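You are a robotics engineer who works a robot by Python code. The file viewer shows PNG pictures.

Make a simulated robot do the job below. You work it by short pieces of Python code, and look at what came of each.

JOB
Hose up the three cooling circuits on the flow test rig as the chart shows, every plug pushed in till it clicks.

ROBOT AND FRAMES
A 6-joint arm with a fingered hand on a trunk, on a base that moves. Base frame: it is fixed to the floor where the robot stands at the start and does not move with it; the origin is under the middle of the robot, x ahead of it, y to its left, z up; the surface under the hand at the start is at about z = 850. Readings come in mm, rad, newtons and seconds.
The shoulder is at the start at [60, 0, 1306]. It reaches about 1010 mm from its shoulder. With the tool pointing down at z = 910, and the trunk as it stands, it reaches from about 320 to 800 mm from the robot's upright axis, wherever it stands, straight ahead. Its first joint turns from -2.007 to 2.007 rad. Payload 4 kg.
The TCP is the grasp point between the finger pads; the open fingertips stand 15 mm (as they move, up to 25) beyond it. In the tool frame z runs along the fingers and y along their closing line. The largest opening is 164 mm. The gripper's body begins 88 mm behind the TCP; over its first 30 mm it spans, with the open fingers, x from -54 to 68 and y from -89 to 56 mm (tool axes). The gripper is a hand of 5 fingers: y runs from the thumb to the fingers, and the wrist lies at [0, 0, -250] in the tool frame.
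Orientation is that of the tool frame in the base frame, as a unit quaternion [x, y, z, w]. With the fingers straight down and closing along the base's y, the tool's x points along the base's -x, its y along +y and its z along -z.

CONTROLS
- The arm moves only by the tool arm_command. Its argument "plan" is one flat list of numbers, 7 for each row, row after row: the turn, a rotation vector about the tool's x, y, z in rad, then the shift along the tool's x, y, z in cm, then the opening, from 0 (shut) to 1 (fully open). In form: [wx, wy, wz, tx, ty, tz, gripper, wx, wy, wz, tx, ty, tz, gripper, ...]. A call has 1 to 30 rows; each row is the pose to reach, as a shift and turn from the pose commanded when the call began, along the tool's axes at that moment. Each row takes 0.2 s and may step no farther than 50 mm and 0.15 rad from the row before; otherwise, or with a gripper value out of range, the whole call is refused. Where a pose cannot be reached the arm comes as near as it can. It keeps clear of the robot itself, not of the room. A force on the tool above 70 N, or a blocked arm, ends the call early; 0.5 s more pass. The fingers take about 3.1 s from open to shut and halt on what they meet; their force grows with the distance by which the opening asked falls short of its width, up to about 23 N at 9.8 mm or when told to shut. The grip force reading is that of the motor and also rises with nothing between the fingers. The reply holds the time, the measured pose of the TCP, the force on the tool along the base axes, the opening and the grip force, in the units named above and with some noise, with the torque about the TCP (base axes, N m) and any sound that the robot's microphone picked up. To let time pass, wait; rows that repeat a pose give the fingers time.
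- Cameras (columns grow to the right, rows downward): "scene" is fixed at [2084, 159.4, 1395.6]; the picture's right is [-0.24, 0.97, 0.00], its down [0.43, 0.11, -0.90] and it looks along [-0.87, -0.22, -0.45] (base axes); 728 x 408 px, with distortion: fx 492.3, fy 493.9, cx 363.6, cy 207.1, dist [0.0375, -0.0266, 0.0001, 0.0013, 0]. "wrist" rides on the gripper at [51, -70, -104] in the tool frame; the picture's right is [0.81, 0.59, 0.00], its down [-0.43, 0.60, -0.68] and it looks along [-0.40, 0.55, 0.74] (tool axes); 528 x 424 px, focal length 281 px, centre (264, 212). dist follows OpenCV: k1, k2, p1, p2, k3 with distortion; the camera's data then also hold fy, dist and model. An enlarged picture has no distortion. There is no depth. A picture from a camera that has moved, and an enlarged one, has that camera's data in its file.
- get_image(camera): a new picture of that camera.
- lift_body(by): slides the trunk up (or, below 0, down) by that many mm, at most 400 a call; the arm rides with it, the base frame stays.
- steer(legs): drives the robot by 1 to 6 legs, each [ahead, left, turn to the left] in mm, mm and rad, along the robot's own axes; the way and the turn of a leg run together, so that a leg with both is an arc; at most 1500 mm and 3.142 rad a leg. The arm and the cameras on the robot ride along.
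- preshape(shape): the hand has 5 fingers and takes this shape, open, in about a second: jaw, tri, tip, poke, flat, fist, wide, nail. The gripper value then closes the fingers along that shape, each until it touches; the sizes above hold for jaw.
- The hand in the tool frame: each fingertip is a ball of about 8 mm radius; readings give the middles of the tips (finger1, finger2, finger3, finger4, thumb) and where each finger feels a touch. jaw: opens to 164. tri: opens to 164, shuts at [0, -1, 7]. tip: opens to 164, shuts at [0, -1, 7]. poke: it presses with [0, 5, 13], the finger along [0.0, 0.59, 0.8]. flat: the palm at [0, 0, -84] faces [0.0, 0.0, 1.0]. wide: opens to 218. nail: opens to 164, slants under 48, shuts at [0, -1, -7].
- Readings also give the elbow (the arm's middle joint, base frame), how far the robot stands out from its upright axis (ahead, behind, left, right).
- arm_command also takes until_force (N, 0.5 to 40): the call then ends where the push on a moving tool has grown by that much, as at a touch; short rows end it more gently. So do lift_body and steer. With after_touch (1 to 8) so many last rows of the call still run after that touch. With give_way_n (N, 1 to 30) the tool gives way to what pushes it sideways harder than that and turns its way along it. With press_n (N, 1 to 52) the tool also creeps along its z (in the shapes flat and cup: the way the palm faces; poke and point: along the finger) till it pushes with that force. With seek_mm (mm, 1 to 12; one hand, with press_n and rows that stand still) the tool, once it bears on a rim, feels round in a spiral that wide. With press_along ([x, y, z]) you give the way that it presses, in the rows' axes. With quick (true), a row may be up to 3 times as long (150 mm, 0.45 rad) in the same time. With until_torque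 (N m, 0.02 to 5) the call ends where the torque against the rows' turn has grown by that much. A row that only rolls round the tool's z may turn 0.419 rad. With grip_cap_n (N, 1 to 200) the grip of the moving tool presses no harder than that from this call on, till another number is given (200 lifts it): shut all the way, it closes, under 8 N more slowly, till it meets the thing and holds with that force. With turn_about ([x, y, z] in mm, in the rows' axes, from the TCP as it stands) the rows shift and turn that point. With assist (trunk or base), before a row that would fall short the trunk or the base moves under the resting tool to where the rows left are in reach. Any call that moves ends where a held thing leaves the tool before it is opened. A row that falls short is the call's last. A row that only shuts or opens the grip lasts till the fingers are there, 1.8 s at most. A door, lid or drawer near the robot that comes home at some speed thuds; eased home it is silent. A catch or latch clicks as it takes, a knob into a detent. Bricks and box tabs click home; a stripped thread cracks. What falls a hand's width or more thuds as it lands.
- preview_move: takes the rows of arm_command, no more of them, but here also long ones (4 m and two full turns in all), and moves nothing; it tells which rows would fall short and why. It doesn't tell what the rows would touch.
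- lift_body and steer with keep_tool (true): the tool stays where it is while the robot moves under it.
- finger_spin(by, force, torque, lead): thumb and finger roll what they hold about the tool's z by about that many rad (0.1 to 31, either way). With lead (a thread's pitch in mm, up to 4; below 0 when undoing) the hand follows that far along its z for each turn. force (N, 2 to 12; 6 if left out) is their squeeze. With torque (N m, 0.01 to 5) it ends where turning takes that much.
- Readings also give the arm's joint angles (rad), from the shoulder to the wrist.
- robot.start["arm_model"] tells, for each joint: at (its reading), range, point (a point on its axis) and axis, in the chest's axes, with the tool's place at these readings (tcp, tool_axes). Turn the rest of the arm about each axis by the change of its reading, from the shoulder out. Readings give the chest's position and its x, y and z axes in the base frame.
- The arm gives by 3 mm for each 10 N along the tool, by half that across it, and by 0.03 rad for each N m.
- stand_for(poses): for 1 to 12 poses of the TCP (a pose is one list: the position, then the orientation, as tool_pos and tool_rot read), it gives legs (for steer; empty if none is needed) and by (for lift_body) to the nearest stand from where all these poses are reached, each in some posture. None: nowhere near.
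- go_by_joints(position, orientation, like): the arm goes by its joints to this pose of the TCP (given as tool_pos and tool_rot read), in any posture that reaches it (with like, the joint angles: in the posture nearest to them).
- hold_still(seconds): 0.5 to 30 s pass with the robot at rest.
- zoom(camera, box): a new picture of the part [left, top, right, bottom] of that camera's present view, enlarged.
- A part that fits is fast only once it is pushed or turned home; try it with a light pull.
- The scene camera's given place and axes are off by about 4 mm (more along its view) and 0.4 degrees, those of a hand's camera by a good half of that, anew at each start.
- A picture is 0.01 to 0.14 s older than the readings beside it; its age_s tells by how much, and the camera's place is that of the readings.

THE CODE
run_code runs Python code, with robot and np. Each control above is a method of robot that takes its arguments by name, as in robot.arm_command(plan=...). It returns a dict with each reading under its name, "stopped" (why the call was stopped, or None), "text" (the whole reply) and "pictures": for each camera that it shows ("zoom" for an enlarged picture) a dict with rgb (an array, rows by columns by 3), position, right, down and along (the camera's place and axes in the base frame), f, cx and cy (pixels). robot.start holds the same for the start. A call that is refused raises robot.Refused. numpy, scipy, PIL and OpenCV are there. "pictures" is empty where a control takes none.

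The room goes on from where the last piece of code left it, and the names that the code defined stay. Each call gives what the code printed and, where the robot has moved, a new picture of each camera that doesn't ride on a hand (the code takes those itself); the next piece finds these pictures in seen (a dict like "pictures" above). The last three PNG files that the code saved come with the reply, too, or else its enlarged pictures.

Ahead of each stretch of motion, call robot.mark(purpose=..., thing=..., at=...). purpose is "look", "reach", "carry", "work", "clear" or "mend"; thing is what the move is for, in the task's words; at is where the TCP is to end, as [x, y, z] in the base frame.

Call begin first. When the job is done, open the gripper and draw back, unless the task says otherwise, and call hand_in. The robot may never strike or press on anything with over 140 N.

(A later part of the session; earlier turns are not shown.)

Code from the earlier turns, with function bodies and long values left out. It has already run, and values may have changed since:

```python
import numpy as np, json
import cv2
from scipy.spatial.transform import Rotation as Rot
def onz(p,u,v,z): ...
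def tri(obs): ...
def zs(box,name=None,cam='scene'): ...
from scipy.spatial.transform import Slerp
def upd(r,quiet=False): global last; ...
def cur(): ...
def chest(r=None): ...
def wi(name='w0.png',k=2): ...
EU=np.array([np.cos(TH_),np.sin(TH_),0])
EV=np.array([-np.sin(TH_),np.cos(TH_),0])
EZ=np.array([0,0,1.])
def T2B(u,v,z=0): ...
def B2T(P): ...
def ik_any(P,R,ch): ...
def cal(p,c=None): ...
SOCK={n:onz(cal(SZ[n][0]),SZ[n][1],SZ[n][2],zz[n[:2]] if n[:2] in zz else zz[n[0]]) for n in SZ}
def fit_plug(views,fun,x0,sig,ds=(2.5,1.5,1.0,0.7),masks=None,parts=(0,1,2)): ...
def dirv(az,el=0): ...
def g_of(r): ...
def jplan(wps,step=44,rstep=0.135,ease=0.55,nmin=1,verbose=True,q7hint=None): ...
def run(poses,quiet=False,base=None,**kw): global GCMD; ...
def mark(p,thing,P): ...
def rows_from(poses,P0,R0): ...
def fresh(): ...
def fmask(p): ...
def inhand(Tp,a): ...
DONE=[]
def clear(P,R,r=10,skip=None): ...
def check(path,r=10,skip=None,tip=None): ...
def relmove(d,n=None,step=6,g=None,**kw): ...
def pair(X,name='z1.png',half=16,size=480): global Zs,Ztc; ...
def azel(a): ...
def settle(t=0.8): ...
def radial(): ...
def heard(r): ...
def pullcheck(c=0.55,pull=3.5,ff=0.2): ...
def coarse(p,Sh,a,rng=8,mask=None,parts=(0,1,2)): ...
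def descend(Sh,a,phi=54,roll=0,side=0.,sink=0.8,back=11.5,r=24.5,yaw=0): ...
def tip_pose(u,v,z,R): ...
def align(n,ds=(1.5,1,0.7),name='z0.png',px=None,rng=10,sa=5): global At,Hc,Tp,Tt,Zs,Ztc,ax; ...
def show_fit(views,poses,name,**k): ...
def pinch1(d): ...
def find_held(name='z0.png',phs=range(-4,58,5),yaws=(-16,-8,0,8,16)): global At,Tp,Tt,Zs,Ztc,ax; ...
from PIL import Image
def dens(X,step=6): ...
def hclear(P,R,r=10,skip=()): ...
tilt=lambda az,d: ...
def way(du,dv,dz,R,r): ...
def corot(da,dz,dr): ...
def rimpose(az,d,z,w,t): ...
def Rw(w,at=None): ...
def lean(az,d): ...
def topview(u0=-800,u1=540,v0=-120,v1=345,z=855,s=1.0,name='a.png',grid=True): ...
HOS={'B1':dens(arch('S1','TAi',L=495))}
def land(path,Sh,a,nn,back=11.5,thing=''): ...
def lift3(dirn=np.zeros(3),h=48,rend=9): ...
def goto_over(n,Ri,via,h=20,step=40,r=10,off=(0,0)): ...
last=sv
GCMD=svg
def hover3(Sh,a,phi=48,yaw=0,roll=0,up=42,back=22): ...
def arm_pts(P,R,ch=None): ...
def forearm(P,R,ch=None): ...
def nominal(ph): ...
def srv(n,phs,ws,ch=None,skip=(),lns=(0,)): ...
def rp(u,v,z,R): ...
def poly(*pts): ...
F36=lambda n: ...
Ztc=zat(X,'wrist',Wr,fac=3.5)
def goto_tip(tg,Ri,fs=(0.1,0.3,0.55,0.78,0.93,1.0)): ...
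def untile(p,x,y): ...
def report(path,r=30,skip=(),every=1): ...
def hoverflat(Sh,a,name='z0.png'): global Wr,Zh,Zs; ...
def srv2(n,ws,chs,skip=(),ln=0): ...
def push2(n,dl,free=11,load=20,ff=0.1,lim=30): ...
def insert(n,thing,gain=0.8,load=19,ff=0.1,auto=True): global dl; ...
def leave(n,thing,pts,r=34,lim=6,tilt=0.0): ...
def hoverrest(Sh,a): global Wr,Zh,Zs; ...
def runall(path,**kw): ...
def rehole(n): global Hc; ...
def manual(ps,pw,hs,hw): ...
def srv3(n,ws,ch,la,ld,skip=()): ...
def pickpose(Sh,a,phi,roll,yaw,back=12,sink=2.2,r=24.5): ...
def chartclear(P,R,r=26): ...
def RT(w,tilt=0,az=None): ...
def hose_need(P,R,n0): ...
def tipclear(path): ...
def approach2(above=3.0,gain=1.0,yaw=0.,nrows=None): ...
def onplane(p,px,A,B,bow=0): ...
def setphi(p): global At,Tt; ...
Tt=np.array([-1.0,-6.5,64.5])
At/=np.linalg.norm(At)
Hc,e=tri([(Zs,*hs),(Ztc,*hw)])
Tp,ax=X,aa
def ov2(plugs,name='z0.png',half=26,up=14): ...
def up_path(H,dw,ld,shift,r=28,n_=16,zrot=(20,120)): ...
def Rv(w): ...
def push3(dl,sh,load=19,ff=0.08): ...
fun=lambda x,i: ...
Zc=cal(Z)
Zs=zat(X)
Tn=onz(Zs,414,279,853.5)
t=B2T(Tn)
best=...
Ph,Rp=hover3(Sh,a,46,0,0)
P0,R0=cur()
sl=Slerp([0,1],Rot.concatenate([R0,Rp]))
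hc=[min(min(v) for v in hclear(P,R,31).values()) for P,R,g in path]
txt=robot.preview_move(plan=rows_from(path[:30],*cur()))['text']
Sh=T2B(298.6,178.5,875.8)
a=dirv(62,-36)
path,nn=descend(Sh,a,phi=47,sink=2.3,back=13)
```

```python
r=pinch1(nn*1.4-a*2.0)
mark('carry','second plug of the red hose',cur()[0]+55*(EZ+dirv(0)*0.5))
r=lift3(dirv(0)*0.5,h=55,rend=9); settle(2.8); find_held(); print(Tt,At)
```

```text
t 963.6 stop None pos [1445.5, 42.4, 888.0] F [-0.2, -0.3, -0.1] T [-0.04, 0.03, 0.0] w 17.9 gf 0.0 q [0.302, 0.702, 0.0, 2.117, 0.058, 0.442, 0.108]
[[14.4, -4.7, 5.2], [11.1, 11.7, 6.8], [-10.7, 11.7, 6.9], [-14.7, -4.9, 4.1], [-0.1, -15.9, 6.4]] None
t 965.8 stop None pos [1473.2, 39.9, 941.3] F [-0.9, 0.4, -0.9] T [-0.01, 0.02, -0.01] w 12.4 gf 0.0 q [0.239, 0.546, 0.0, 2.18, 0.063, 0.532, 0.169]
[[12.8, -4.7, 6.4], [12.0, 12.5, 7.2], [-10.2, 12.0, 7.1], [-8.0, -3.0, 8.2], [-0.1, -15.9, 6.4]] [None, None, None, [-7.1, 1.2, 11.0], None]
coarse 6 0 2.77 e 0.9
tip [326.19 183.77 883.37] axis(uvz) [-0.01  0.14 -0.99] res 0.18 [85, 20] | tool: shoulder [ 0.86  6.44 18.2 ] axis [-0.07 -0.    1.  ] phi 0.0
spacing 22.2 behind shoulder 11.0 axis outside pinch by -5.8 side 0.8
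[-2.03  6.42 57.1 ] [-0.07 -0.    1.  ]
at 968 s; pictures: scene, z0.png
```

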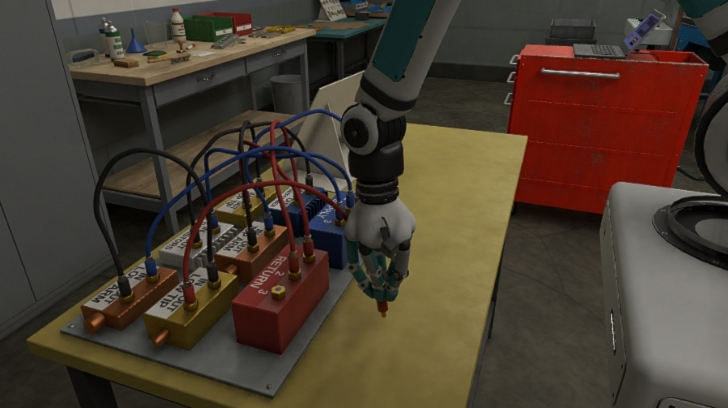

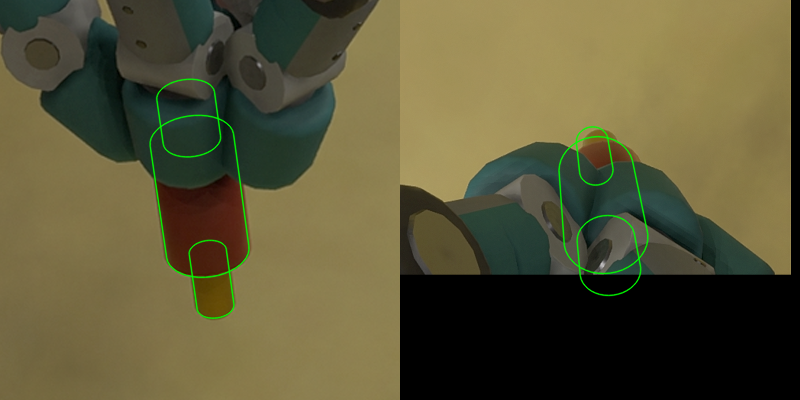

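```python
r=upd(robot.hold_still(seconds=0.5)); print(r['fingertips'],r.get('touch')); find_held(phs=range(-9,20,4),yaws=(-8,-4,0,4,8)); print(Tt,At)
HOS.pop('Rd3',None); n='R3'; t=B2T(SOCK[n]); srv3(n,(75,90,100,110),chest(),90,0); Wr=cal(wi('a.png'))
```

```text
t 968.4 stop None pos [1473.3, 39.8, 941.6] F [0.3, 0.2, 0.0] T [-0.03, 0.0, 0.02] w 0.0 gf 8.1 q [0.239, 0.546, 0.0, 2.18, 0.063, 0.534, 0.169]
[[6.1, 3.0, 10.3], [9.0, 13.1, 6.9], [-9.1, 12.0, 7.1], [-4.5, 2.0, 9.5], [-0.1, -8.4, 8.6]] None
coarse -1 -4 2.88 e 1.0
tip [326.47 183.98 883.68] axis(uvz) [-0.02  0.14 -0.99] res 0.14 [85, 21] | tool: shoulder [ 1.27  5.94 17.95] axis [-0.08  0.    1.  ] phi -0.3
spacing 18.1 behind shoulder 10.8 axis outside pinch by -6.7 side 2.2
[-1.97  6.13 56.82] [-0.08  0.    1.  ]
R3 w 75 0.69 (14, 'R2*') [{'Rd2': (27, 161)}, {'Rd2': (15, 138)}] {} cam [ 459.  104. 1108.]
R3 w 90 0.72 (10, 'R2*') [{'Rd2': (27, 155)}, {'Rd2': (13, 132)}] {} cam [ 440.  118. 1108.]
R3 w 100 0.7 (5, 'R2*') [{'Rd2': (21, 151)}, {'Rd2': (6, 126)}] {} cam [ 425.  124. 1108.]
R3 w 110 0.68 (3, 'R2*') [{'Rd2': (16, 146)}, {'Rd2': (-3, 121)}] {} cam [ 410.  128. 1108.]
at 968 s; pictures: scene, z0.png, a.png
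```

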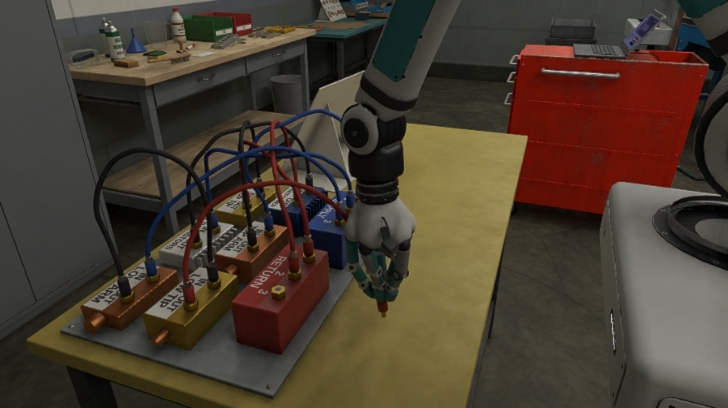

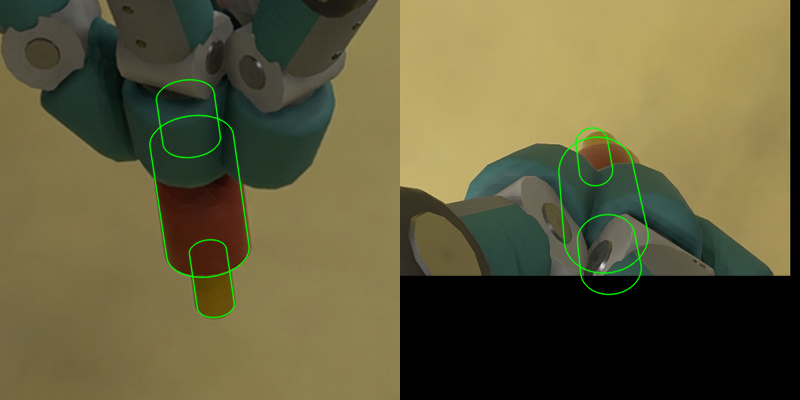

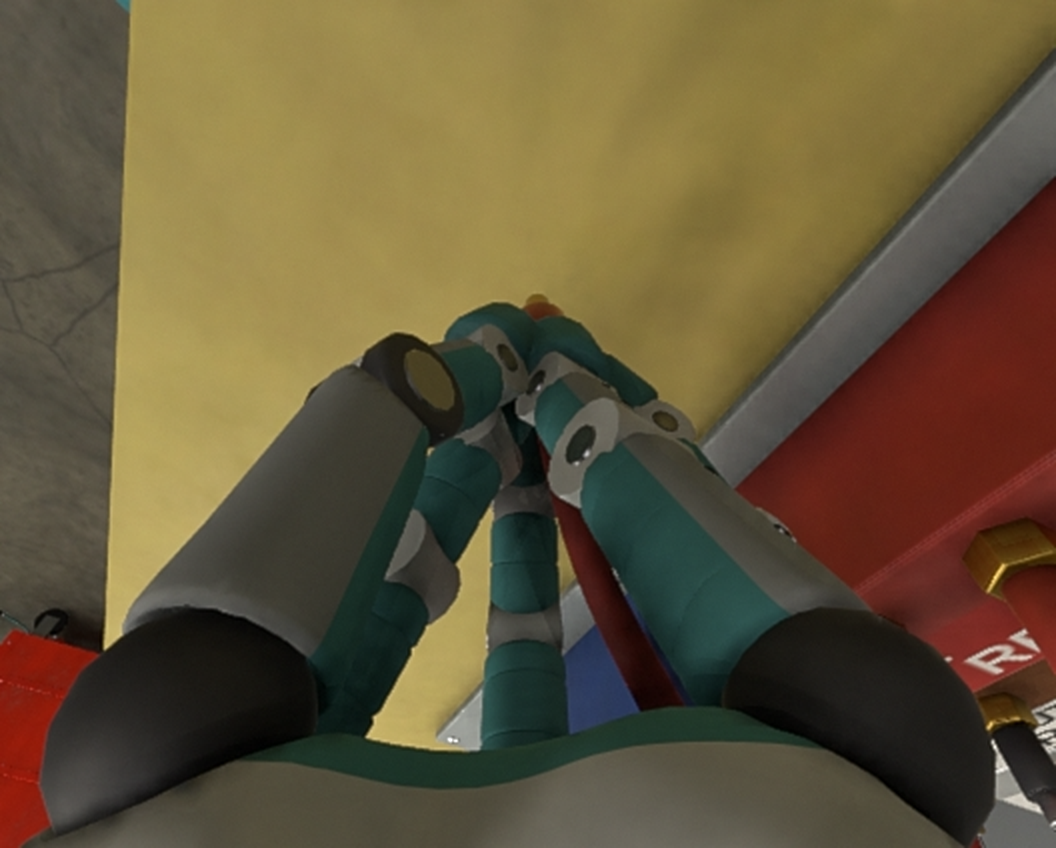

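```python
Tt=np.array([-1.3,6.3,57.0]); At=np.array([-0.045,-0.01,1]); At/=np.linalg.norm(At)
Ri=Rw(93)
path=jplan([tip_pose(378,155,965,RT(76,4,60)),tip_pose(400,80,1000,RT(90,0)),tip_pose(t[0]+1,t[1],t[2]+20,Ri)],step=32); check(path); report(path); print(tipclear(path),[hose_need(P,R,'LTo') for P,R,g in path])
mark('carry','second plug of the red hose to RETURN 3',path[-1][0])
r=run(path); print(heard(r),r['fingertips']); settle(0.8)
d=align(n); Z=zs([100,80,480,380],'b.png')
```

```text
rows 10 joint margins [1.73 0.66 0.37 2.75 0.67 2.83] q end [ 0.04  0.53  0.    1.87  0.07  0.73 -0.17]
min clearance (37, 'R2*') at row 10 of 10
{'B1': (207, 313), 'B2': (185, 298), 'Rd1': (70, 191), 'Rd2': (27, 155), 'K2': (249, 382), 'K1': (150, 285), 'B3': (129, 241), 'K3': (80, 199)} forearm {'B1': 206, 'B2': 218, 'Rd1': 161, 'Rd2': 135, 'K2': 318, 'K1': 255, 'B3': 177, 'K3': 170, 'chart': 492}
[137, 122, 107, 105, 104, 83, 63, 46, 43, 42] [(292, 48), (281, 45), (269, 40), (263, 30), (253, 19), (231, 13), (209, 11), (182, 11), (161, 12), (155, 12)]
t 970.8 stop None pos [1528.5, -106.2, 1024.3] F [-0.2, 0.4, -0.2] T [0.01, 0.01, 0.02] w 0.0 gf 7.9 q [0.044, 0.534, 0.0, 1.869, 0.065, 0.742, -0.164]
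[] [[6.1, 3.0, 10.3], [9.0, 13.1, 6.9], [-9.1, 12.0, 7.1], [-3.2, 2.7, 9.2], [-0.1, -8.4, 8.6]]
coarse 2.71 (-4, 4) 1.42
tip [399.48  36.84 967.33] axis(uvz) [-0.05  0.   -1.  ] res 0.07 [87, 19] | tool: shoulder [ 4.39  7.97 17.15] axis [-0.09 -0.01  1.  ] phi 0.4
spacing 18.1 behind shoulder 9.7 axis outside pinch by -4.5 side 5.3
hole [397.38  38.18 947.82] vs map [0.32 0.42 0.32] e 0.22 r,score [(5.21, 0.43), (5.29, 0.46)] | hole-tip [ -2.1    1.35 -19.52] tilt 2.8
at 971 s; pictures: scene, z0.png, b.png
```

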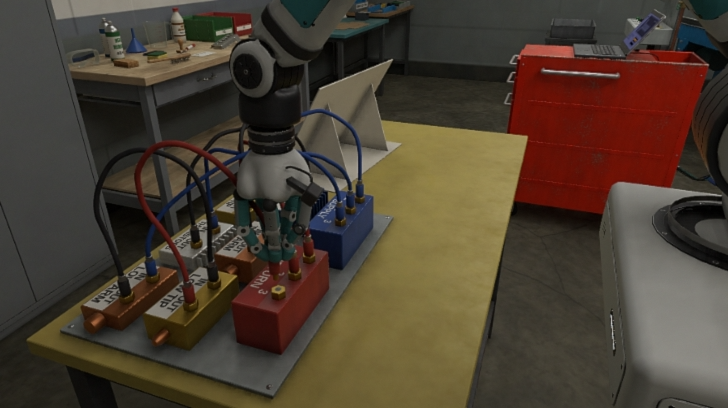

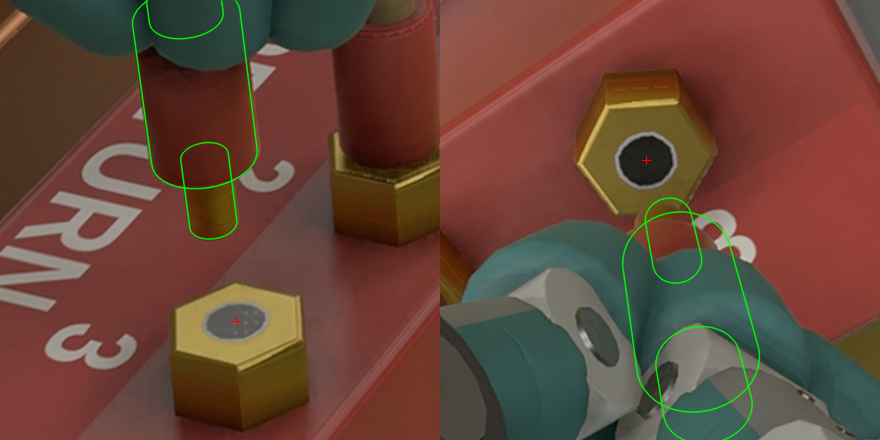

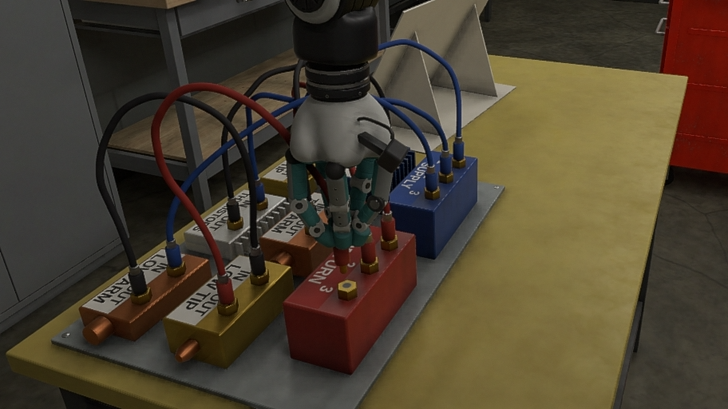

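```python
X,e=tri([(Zs,*untile(Zs,213,226)),(Ztc,*untile(Ztc,656-440,225))]); P,R=cur()
print(B2T(X),e,'hole-tip',B2T(Hc)-B2T(X),'in hand',R.inv().apply(X-P))
f=np.array(last['fingertips']); m=P+R.apply([0,7.5,8]); aa=(X-m)/np.linalg.norm(X-m); print(azel(aa))
Tp,ax=X,(aa+ax)/np.linalg.norm(aa+ax); Tt,At=inhand(Tp,ax); print(Tt,At,np.degrees(np.arccos(-ax[2])))
ov2([(Tp,ax)],half=30,up=18)
```

```text
[396.71  35.38 964.68] [0.2816942586845214, 0.28169425868463055] hole-tip [  0.66   2.81 -16.86] in hand [-2.14  8.98 58.52]
(np.float64(273.48932989326624), np.float64(-88.14162787272002))
[-2.14  8.98 58.52] [-0.07  0.01  1.  ] 1.6138599195236203
at 971 s; pictures: z0.png
```

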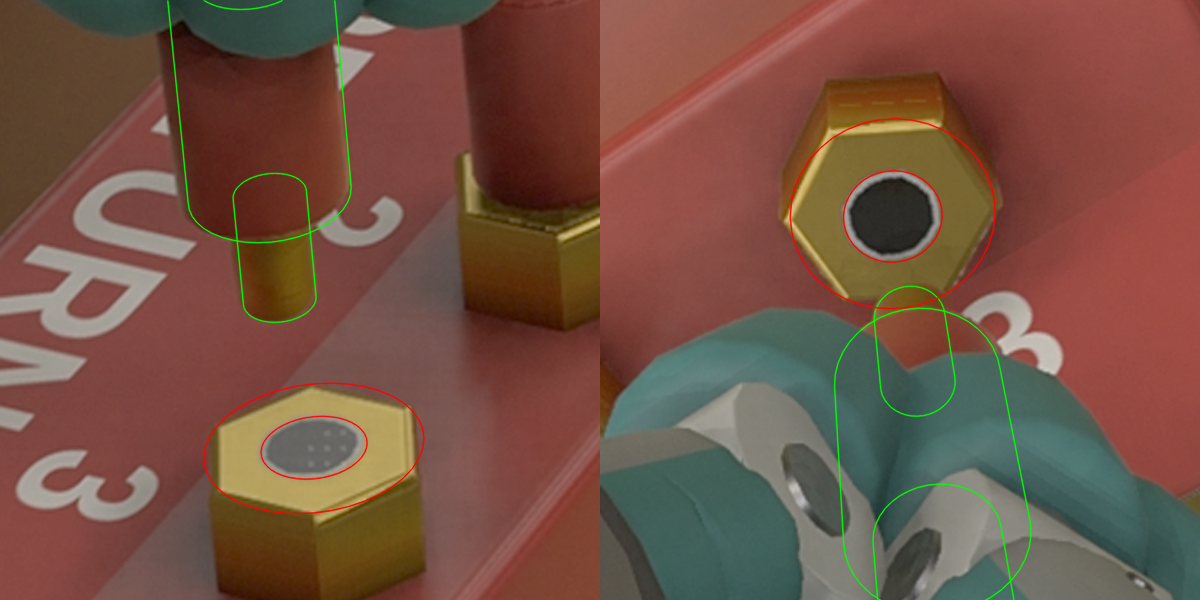

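```python
pa=approach2(3.0,0.2,0); mark('carry','second plug of the red hose to RETURN 3',pa[-1][0])
r=run(pa); settle(0.7); pair(Hc+5*EZ,name='b.png'); P,R=fresh(); X=P+R.apply(Tt); print(B2T(Hc)-B2T(X)); ov2([(X,R.apply(At))],half=20,up=8)
```

```text
t 972.3 stop None pos [1529.8, -102.6, 1011.0] F [-0.9, -0.1, -0.8] T [0.02, 0.0, -0.01] w 0.0 gf 7.7 q [0.047, 0.553, 0.0, 1.88, 0.079, 0.714, -0.178]
[ 0.69  0.8  -4.22]
at 972 s; pictures: scene, b.png, z0.png
```

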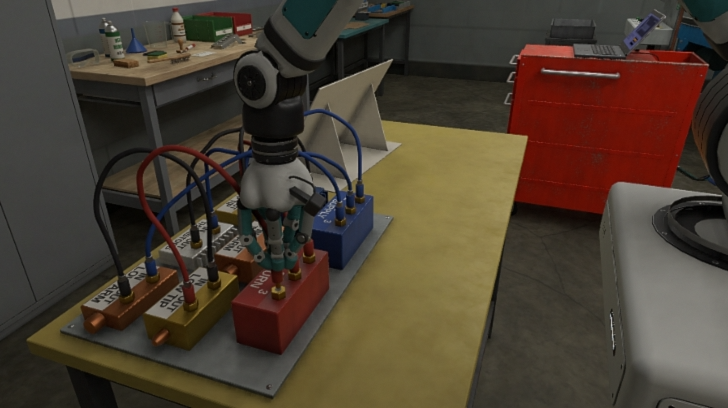

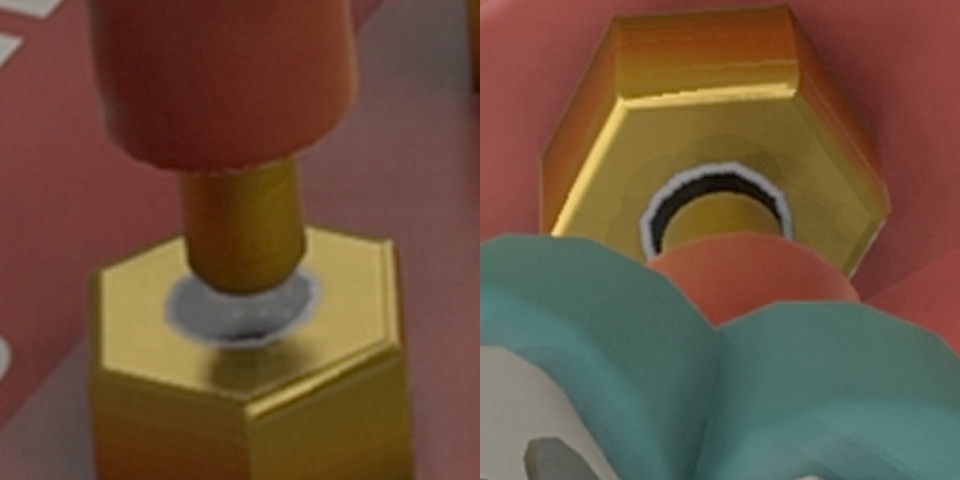

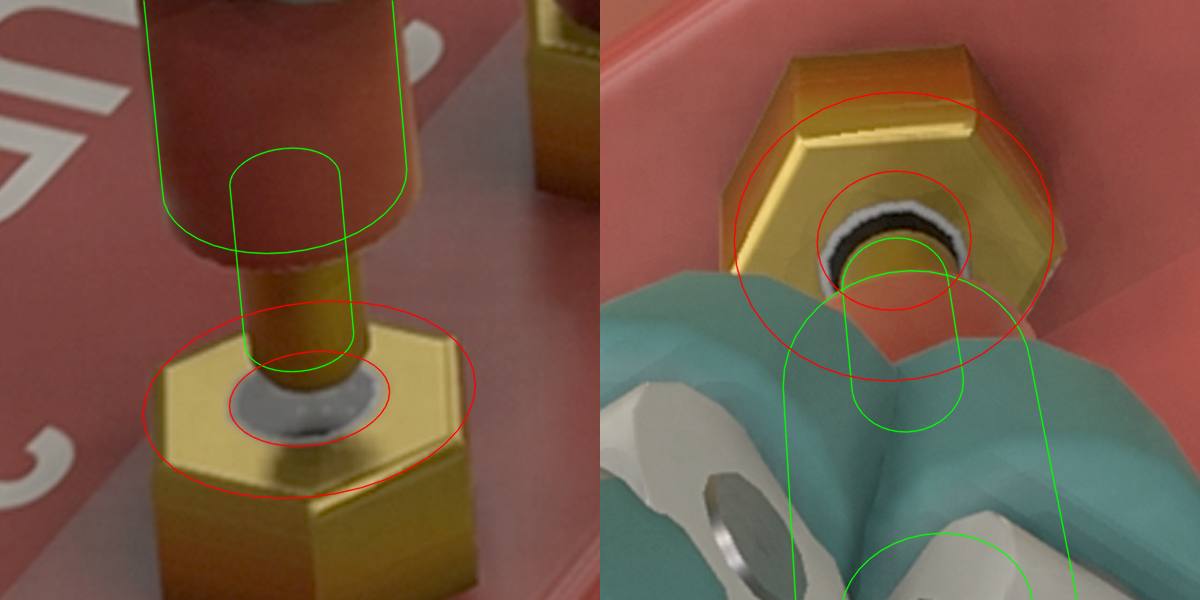

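```python
mark('work','second plug of the red hose in RETURN 3',cur()[0]-20*EZ)
r=push2(n,np.zeros(3),free=11.5,load=18,ff=0.12)
if 'snap' in r['text']:
    mark('work','second plug of the red hose in RETURN 3',cur()[0]+5*EZ)
    r=pullcheck(c=0.55,pull=5); pair(Hc+8*EZ,half=28)
    P0,R0=cur()
    for d_,z in ((0,0),(30,8),(70,20),(110,50)):
        P=P0+dirv(85)*d_+z*EZ; print(d_,hclear(P,R0,28),clear(P,R0,28,n),round(float(ik_any(P,R0,chest())[1]),2))
```

```text
t 974.6 stop stopped in row 9: the force on the tool changed by as much as was asked; the commanded pose now lies on the row's line, as far along as the tool got pos [1527.3, -107.6, 1005.0] F [-0.7, 1.4, 6.7] T [-0.07, 0.02, 0.0] w 0.0 gf 7.7 q [0.052, 0.562, 0.0, 1.881, 0.086, 0.679, -0.187]
HEARD [] moved [ 0.56 -4.52 -5.58] [[6.7, 1.8, 9.1], [9.9, 11.9, 6.7], [-9.1, 12.0, 7.1], [-3.2, 2.7, 9.2], [-0.9, -7.2, 9.3]]
at 975 s; pictures: scene, z1.png
```

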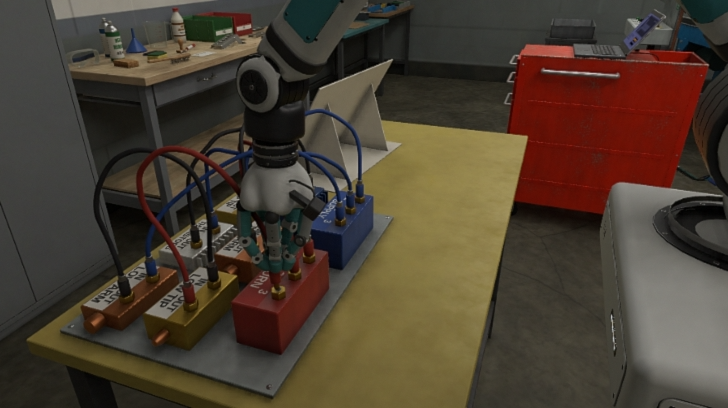

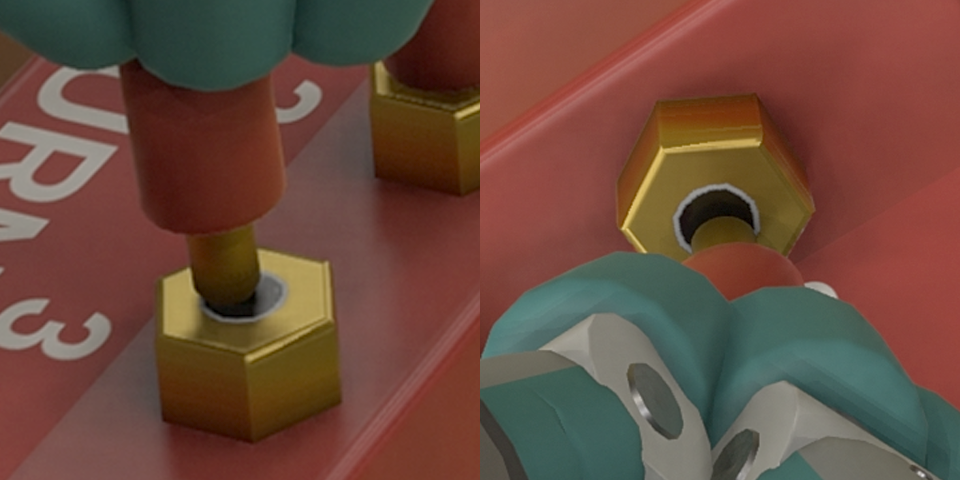

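```python
P0,R0=cur(); s=0.4*EU+2.5*EV
mark('mend','second plug of the red hose in RETURN 3',P0+s+2*EZ)
r=run([(P0+EZ*3,R0,GCMD),(P0+EZ*5.5+s*0.5,R0,GCMD),(P0+EZ*5.5+s,R0,GCMD)]); print(cur()[0]-P0); settle(0.7); pair(Hc+5*EZ,name='b.png')
```

```text
t 975.6 stop None pos [1526.5, -104.3, 1009.7] F [0.4, -0.5, -0.5] T [0.0, 0.01, 0.03] w 0.0 gf 7.4 q [0.052, 0.552, 0.0, 1.888, 0.084, 0.684, -0.187]
[-0.8  3.3  4.7]
at 976 s; pictures: scene, b.png
```

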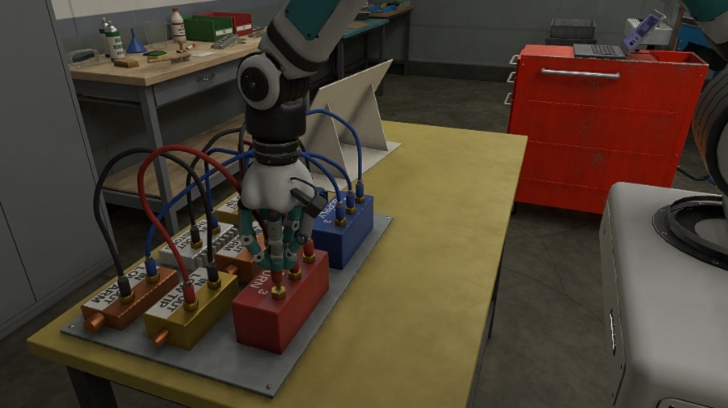

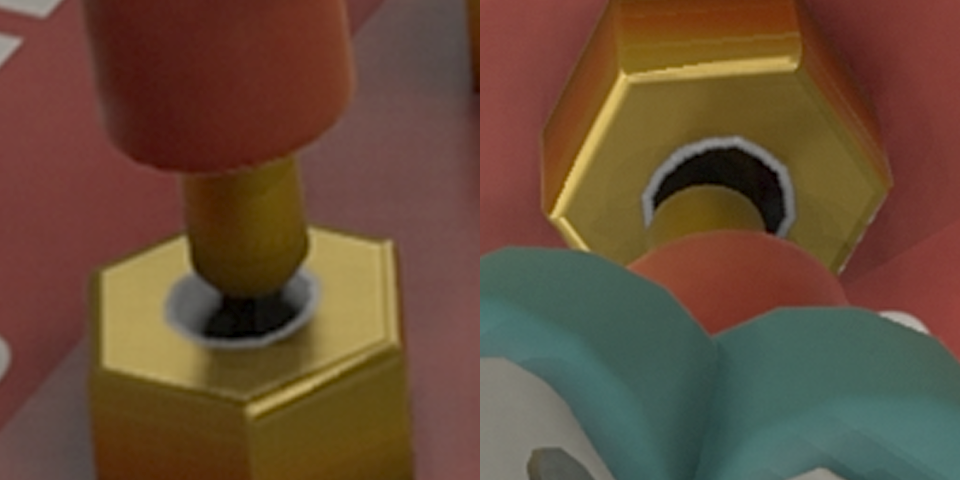

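```python
P0,R0=cur(); s=1.3*EU+0.7*EV
mark('work','second plug of the red hose in RETURN 3',P0+s-20*EZ)
r=run([(P0+s,R0,GCMD),(P0+s-2*EZ,R0,GCMD),(P0+s-4.5*EZ,R0,GCMD),(P0+s-7*EZ,R0,GCMD)],until_force=6); print(cur()[0]-P0,heard(r)); settle(0.4); pair(Hc+5*EZ,name='b.png')
```

```text
t 977.0 stop None pos [1527.5, -104.7, 1003.1] F [0.1, 0.5, 3.0] T [-0.03, -0.03, 0.0] w 0.0 gf 5.1 q [0.049, 0.562, 0.0, 1.892, 0.084, 0.672, -0.185]
[ 1.  -0.4 -6.6] []
at 977 s; pictures: scene, b.png
```

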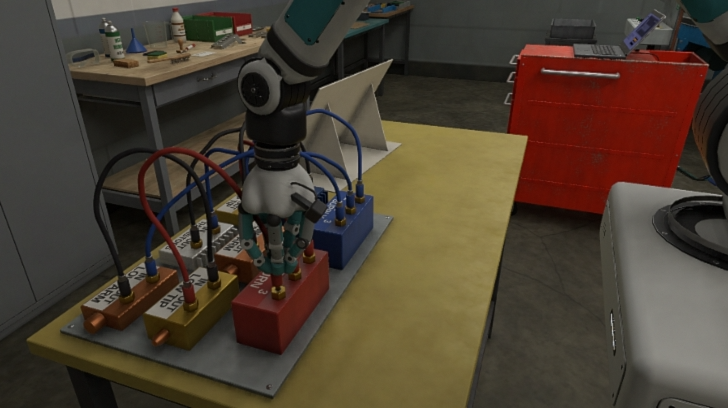

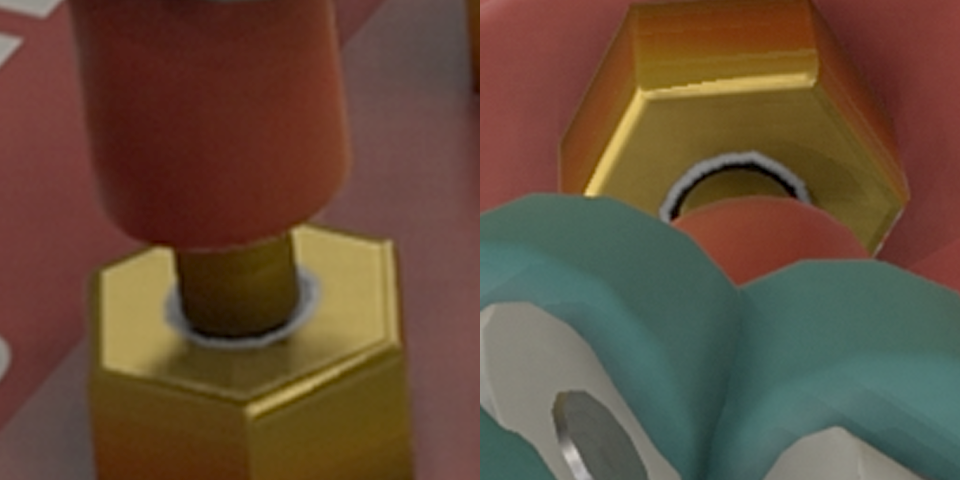

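```python
import inspect
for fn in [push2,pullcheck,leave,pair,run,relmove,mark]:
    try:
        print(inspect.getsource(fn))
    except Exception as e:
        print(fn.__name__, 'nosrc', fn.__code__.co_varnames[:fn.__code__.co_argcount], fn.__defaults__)
print(n, thing, Hc, DONE)
pair(Hc+8*EZ,half=28)
```

```text
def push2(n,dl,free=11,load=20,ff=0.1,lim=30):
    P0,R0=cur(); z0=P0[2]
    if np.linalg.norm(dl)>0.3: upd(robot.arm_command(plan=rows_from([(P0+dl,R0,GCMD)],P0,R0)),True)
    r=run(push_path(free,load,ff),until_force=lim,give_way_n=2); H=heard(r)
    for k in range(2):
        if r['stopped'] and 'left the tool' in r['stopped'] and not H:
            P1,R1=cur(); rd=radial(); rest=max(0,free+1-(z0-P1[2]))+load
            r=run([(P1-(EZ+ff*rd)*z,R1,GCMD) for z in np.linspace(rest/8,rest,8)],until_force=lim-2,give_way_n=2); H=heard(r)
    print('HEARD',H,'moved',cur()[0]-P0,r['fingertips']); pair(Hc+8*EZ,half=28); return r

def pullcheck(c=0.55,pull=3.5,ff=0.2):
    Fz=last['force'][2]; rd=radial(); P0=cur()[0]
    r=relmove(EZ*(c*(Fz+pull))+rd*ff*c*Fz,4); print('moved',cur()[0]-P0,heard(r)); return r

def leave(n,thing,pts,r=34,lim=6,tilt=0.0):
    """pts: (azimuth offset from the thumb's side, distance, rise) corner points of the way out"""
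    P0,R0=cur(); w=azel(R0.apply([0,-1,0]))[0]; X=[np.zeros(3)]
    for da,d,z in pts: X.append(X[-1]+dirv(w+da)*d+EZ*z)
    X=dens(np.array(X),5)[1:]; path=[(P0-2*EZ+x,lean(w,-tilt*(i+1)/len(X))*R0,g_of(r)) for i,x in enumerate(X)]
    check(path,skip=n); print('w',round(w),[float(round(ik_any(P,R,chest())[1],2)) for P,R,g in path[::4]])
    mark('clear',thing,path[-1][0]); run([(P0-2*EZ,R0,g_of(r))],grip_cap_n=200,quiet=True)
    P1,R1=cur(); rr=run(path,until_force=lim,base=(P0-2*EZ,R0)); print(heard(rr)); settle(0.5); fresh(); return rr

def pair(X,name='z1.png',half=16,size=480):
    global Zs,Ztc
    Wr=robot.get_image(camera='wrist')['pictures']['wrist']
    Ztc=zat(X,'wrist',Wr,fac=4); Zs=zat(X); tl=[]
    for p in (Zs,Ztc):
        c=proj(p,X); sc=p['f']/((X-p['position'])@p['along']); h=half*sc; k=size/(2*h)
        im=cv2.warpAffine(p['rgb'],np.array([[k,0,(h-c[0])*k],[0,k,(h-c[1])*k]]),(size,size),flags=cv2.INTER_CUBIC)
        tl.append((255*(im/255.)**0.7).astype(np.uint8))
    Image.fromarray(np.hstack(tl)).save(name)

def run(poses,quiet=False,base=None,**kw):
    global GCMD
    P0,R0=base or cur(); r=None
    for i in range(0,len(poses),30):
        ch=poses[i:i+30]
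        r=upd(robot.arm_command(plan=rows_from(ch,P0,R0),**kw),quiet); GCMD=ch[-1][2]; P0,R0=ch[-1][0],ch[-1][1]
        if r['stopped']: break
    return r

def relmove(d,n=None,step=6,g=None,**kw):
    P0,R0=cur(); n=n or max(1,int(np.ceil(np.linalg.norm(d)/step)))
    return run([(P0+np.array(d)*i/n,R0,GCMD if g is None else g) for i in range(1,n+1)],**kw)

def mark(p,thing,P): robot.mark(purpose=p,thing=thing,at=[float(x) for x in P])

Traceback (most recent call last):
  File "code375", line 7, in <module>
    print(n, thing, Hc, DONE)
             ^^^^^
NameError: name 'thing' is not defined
at 977 s; pictures: none, as the robot has not moved
```

```python
print(n, Hc, DONE)
print(cur()[0], last['force'], last['opening'] if 'opening' in last else last.keys())
pair(Hc+8*EZ,half=28)
```

```text
R3 [1527.79 -111.43  947.82] ['TAi', 'S1', 'S2', 'THi', 'R1', 'TTo', 'R2', 'TRo', 'TRi', 'THo', 'TTi', 'TAo', 'S3', 'LAi', 'LTi', 'LAo', 'LTo']
[1527.5 -104.7 1003.1] [0.1, 0.5, 3.0] dict_keys(['stopped', 'text', 'time', 'tool_pos', 'tool_rot', 'force', 'torque', 'width', 'gripper_force', 'shape', 'fingertips', 'joint angles', 'elbow', "joints allow a turn about the tool's z of", 'trunk travel left (down, up)', 'robot x, y, heading', 'stands out', 'chest position', 'chest axes', 'stops so far', 'pictures'])
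at 977 s; pictures: z1.png
```

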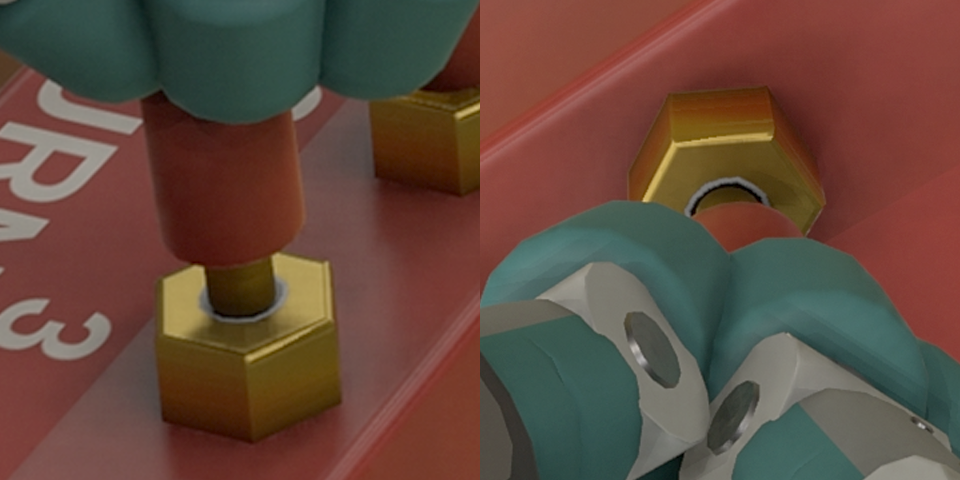

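```python
thing='red hose plug, RETURN 3'
P0,R0=cur(); print(EV,radial())
mark('work',thing,P0-12*EZ)
rd=radial()
path=[(P0-EZ*5*i/3+EV*1.8*i/3,R0,GCMD) for i in range(1,4)]+[(P0-EZ*5+EV*1.8-(EZ+0.04*rd)*18*i/7,R0,GCMD) for i in range(1,8)]
r=run(path,until_force=28,give_way_n=2); print(heard(r), cur()[0]-P0, r['fingertips'])
pair(Hc+8*EZ,half=28)
```

```text
[0.1 1.  0. ] [-0.14 -0.99  0.  ]
t 979.5 stop None pos [1527.5, -102.6, 991.0] F [-1.4, -0.2, 28.0] T [-0.29, 0.11, -0.01] w 0.0 gf 8.1 q [0.051, 0.579, 0.0, 1.906, 0.089, 0.618, -0.194]
['heard: snap'] [  0.    2.1 -12.1] [[6.7, 1.8, 9.1], [9.8, 12.1, 7.0], [-7.8, 11.2, 7.3], [-2.3, 2.8, 8.5], [0.0, -8.8, 9.1]]
at 979 s; pictures: scene, z1.png
```

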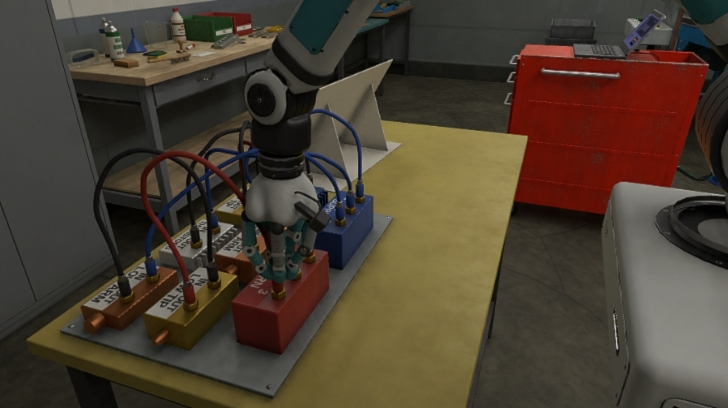

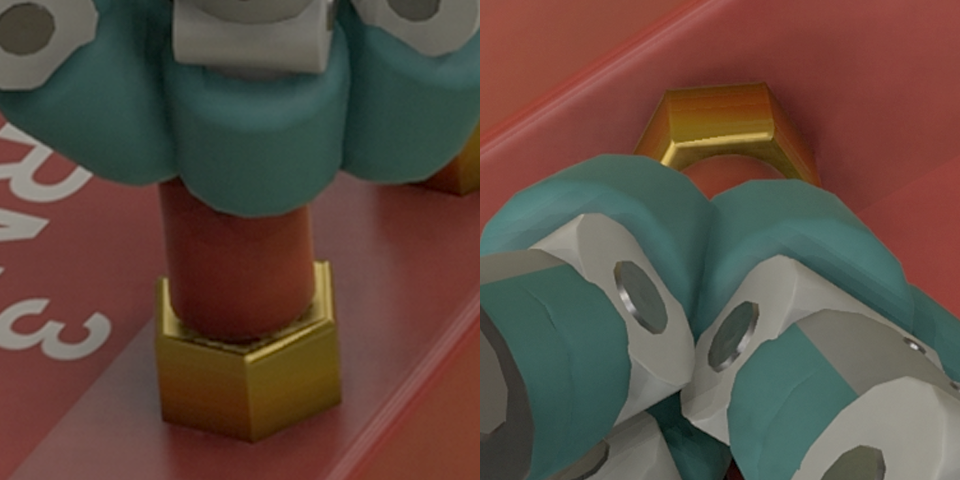

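```python
r=pullcheck(c=0.55,pull=5,ff=0.1)
pair(Hc+8*EZ,half=28)
```

```text
t 980.7 stop None pos [1527.5, -103.0, 995.1] F [-0.1, 0.0, -6.2] T [0.06, 0.03, 0.01] w 0.0 gf 8.0 q [0.051, 0.571, 0.0, 1.901, 0.089, 0.653, -0.19]
moved [ 0.  -0.4  4.1] []
at 981 s; pictures: scene, z1.png
```

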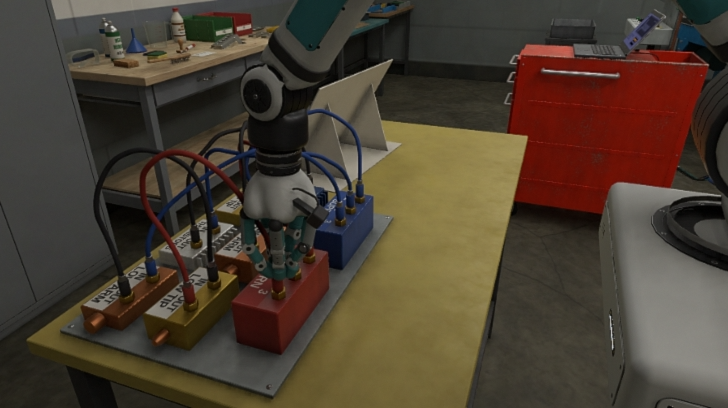

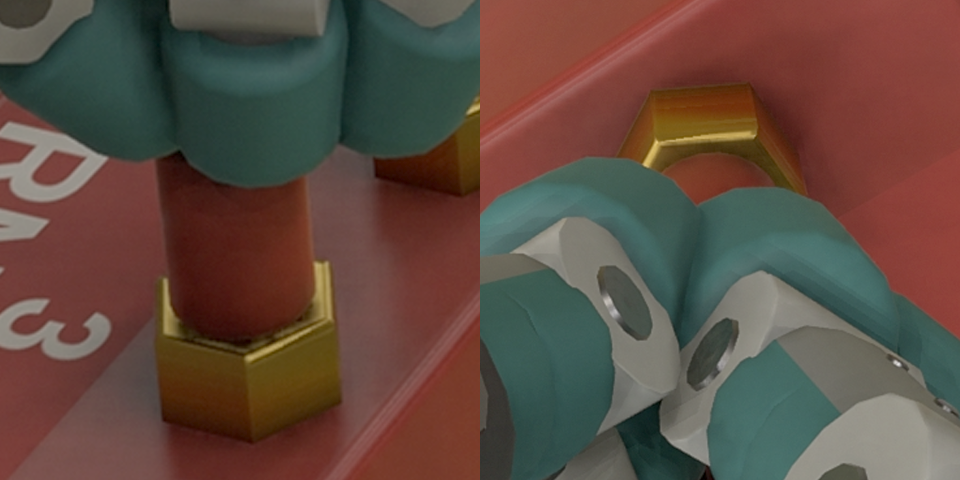

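```python
DONE.append('R3')
z=robot.zoom(camera='scene',box=[170,120,390,330])['pictures']['zoom']; Image.fromarray(z['rgb']).save('z2.png')
Wr=robot.get_image(camera='wrist')['pictures']['wrist']; Image.fromarray(cv2.resize(Wr['rgb'],None,fx=1.8,fy=1.8,interpolation=cv2.INTER_CUBIC)).save('w.png')
P0,R0=cur(); w=azel(R0.apply([0,-1,0]))[0]; print(w)
X=[np.zeros(3)]
for da,d,zz in [(-8,50,10),(-8,60,40)]: X.append(X[-1]+dirv(w+da)*d+EZ*zz)
X=dens(np.array(X),5)[1:]; path=[(P0-2*EZ+x,R0,g_of(28)) for x in X]
check(path,skip=n); print(g_of(28))
```

```text
92.5824475013454
min clearance (14, 'R2*') at row 1 of 25
0.24390243902439024
at 981 s; pictures: z2.png, w.png
```

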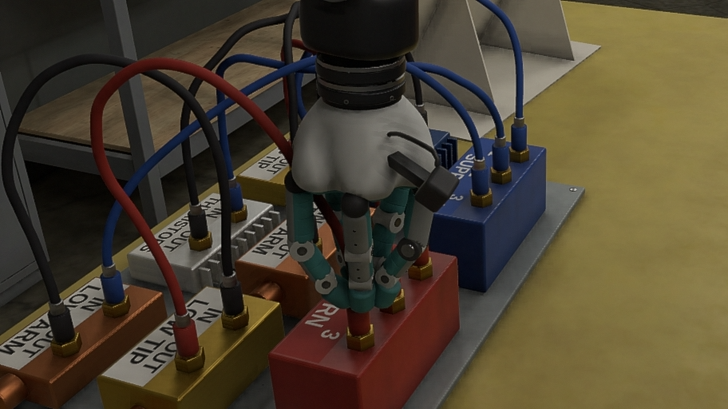

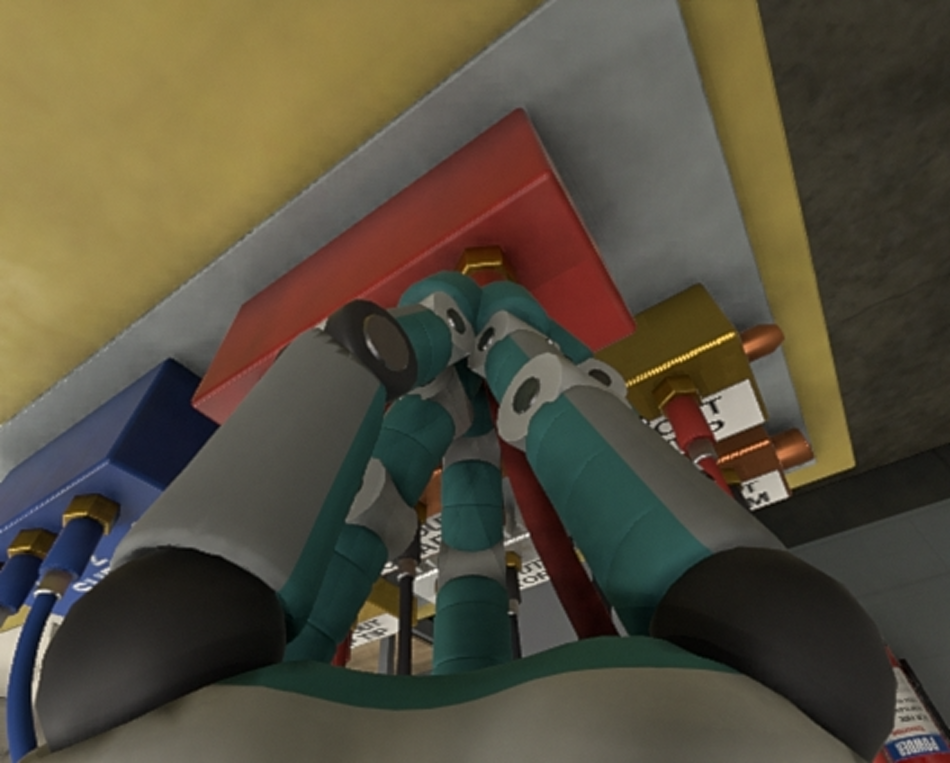

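```python
rr=leave(n,thing,[(-8,50,10),(-8,60,40)],r=28)
z=robot.zoom(camera='scene',box=[100,90,420,340])['pictures']['zoom']; Image.fromarray(z['rgb']).save('z2.png')
```

```text
min clearance (14, 'R2*') at row 1 of 25
w 93 [0.66, 0.59, 0.53, 0.47, 0.42, 0.36, 0.32]
t 986.7 stop None pos [1549.5, 5.5, 1045.1] F [0.3, 0.2, 0.1] T [0.0, 0.02, 0.01] w 40.3 gf 0.1 q [0.044, 0.244, 0.0, 2.257, 0.093, 0.62, -0.188]
[]
at 987 s; pictures: scene, z2.png
```

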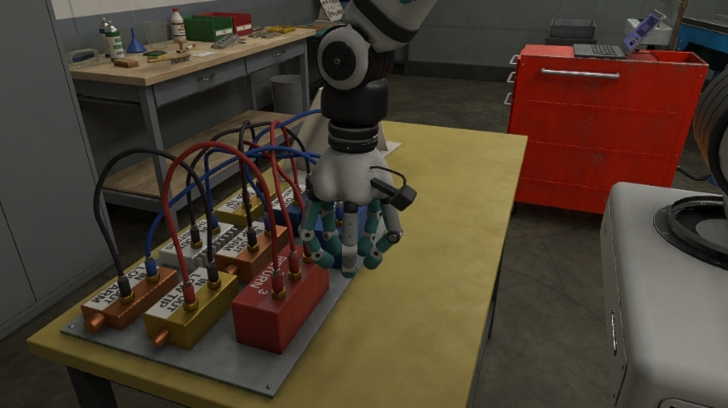

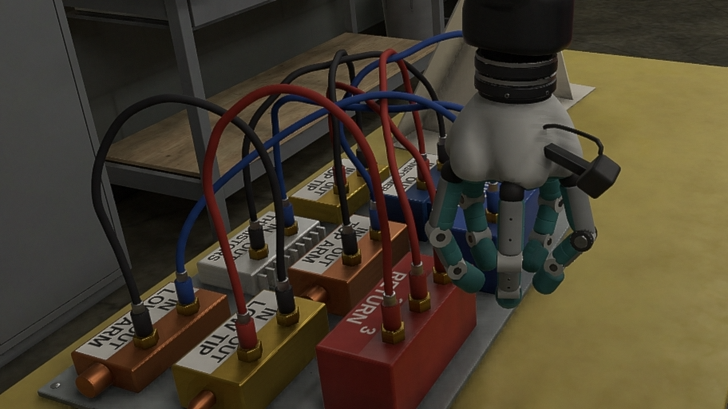

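```python
P0,R0=cur()
for d in [EV*50+EZ*170, EV*70+EZ*140, EV*40+EZ*200]:
    N=10
    path=[(P0+d*(i/N),R0,min(1.0,GCMD+(1-GCMD)*max(0,(i-1))/(N-1))) for i in range(1,N+1)]
    check(path)
    print([float(round(ik_any(P,R,chest())[1],2)) for P,R,g in path[::3]])
    print(robot.preview_move(plan=rows_from(path,P0,R0))['text'][:400])
```

```text
min clearance (107, 'R3*') at row 1 of 10
[0.31, 0.29, 0.24, 0.13]
every row is in reach
fingertips at the last pose, as now bent (base frame): [[1581.0, 63.0, 1210.0], [1570.0, 31.0, 1210.0], [1536.0, 33.0, 1207.0], [1528.0, 65.0, 1206.0], [1556.0, 83.0, 1207.0]]
min clearance (106, 'R3*') at row 1 of 10
[0.3, 0.26, 0.23, 0.11]
every row is in reach
fingertips at the last pose, as now bent (base frame): [[1583.0, 83.0, 1180.0], [1572.0, 51.0, 1180.0], [1538.0, 53.0, 1178.0], [1530.0, 85.0, 1176.0], [1558.0, 103.0, 1177.0]]
min clearance (108, 'R3*') at row 1 of 10
[0.31, 0.31, 0.23, 0.12]
every row is in reach
fingertips at the last pose, as now bent (base frame): [[1580.0, 53.0, 1240.0], [1569.0, 21.0, 1240.0], [1535.0, 23.0, 1237.0], [1527.0, 56.0, 1236.0], [1555.0, 73.0, 1237.0]]
at 987 s; pictures: scene
```

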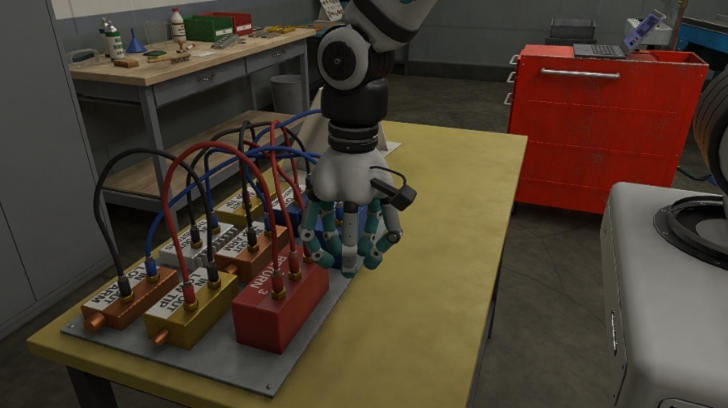

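```python
W_a=robot.get_image(camera='wrist')['pictures']['wrist']
P0,R0=cur(); d=EV*55+EZ*160; N=10; g0=GCMD
ss=lambda t: t*t*(3-2*t)
path=[(P0+d*ss(i/N),R0,min(1.0,g0+(1-g0)*i/N)) for i in range(1,N+1)]
check(path)
mark('clear','hand clear of the rig',path[-1][0])
r=run(path,until_force=8); print(heard(r)); fresh()
W_b=robot.get_image(camera='wrist')['pictures']['wrist']
Image.fromarray(np.hstack([cv2.resize(w_['rgb'],None,fx=1.6,fy=1.6,interpolation=cv2.INTER_CUBIC) for w_ in (W_a,W_b)])).save('w.png')
z=robot.zoom(camera='scene',box=[40,90,420,360])['pictures']['zoom']; Image.fromarray(z['rgb']).save('z2.png')
```

```text
min clearance (93, 'R3*') at row 1 of 10
t 994.4 stop None pos [1554.6, 58.1, 1205.6] F [0.0, -0.6, 0.2] T [0.03, 0.0, 0.03] w 163.5 gf 0.0 q [0.054, -0.194, 0.0, 2.269, 0.063, 1.047, -0.154]
[]
at 994 s; pictures: scene, w.png, z2.png
```

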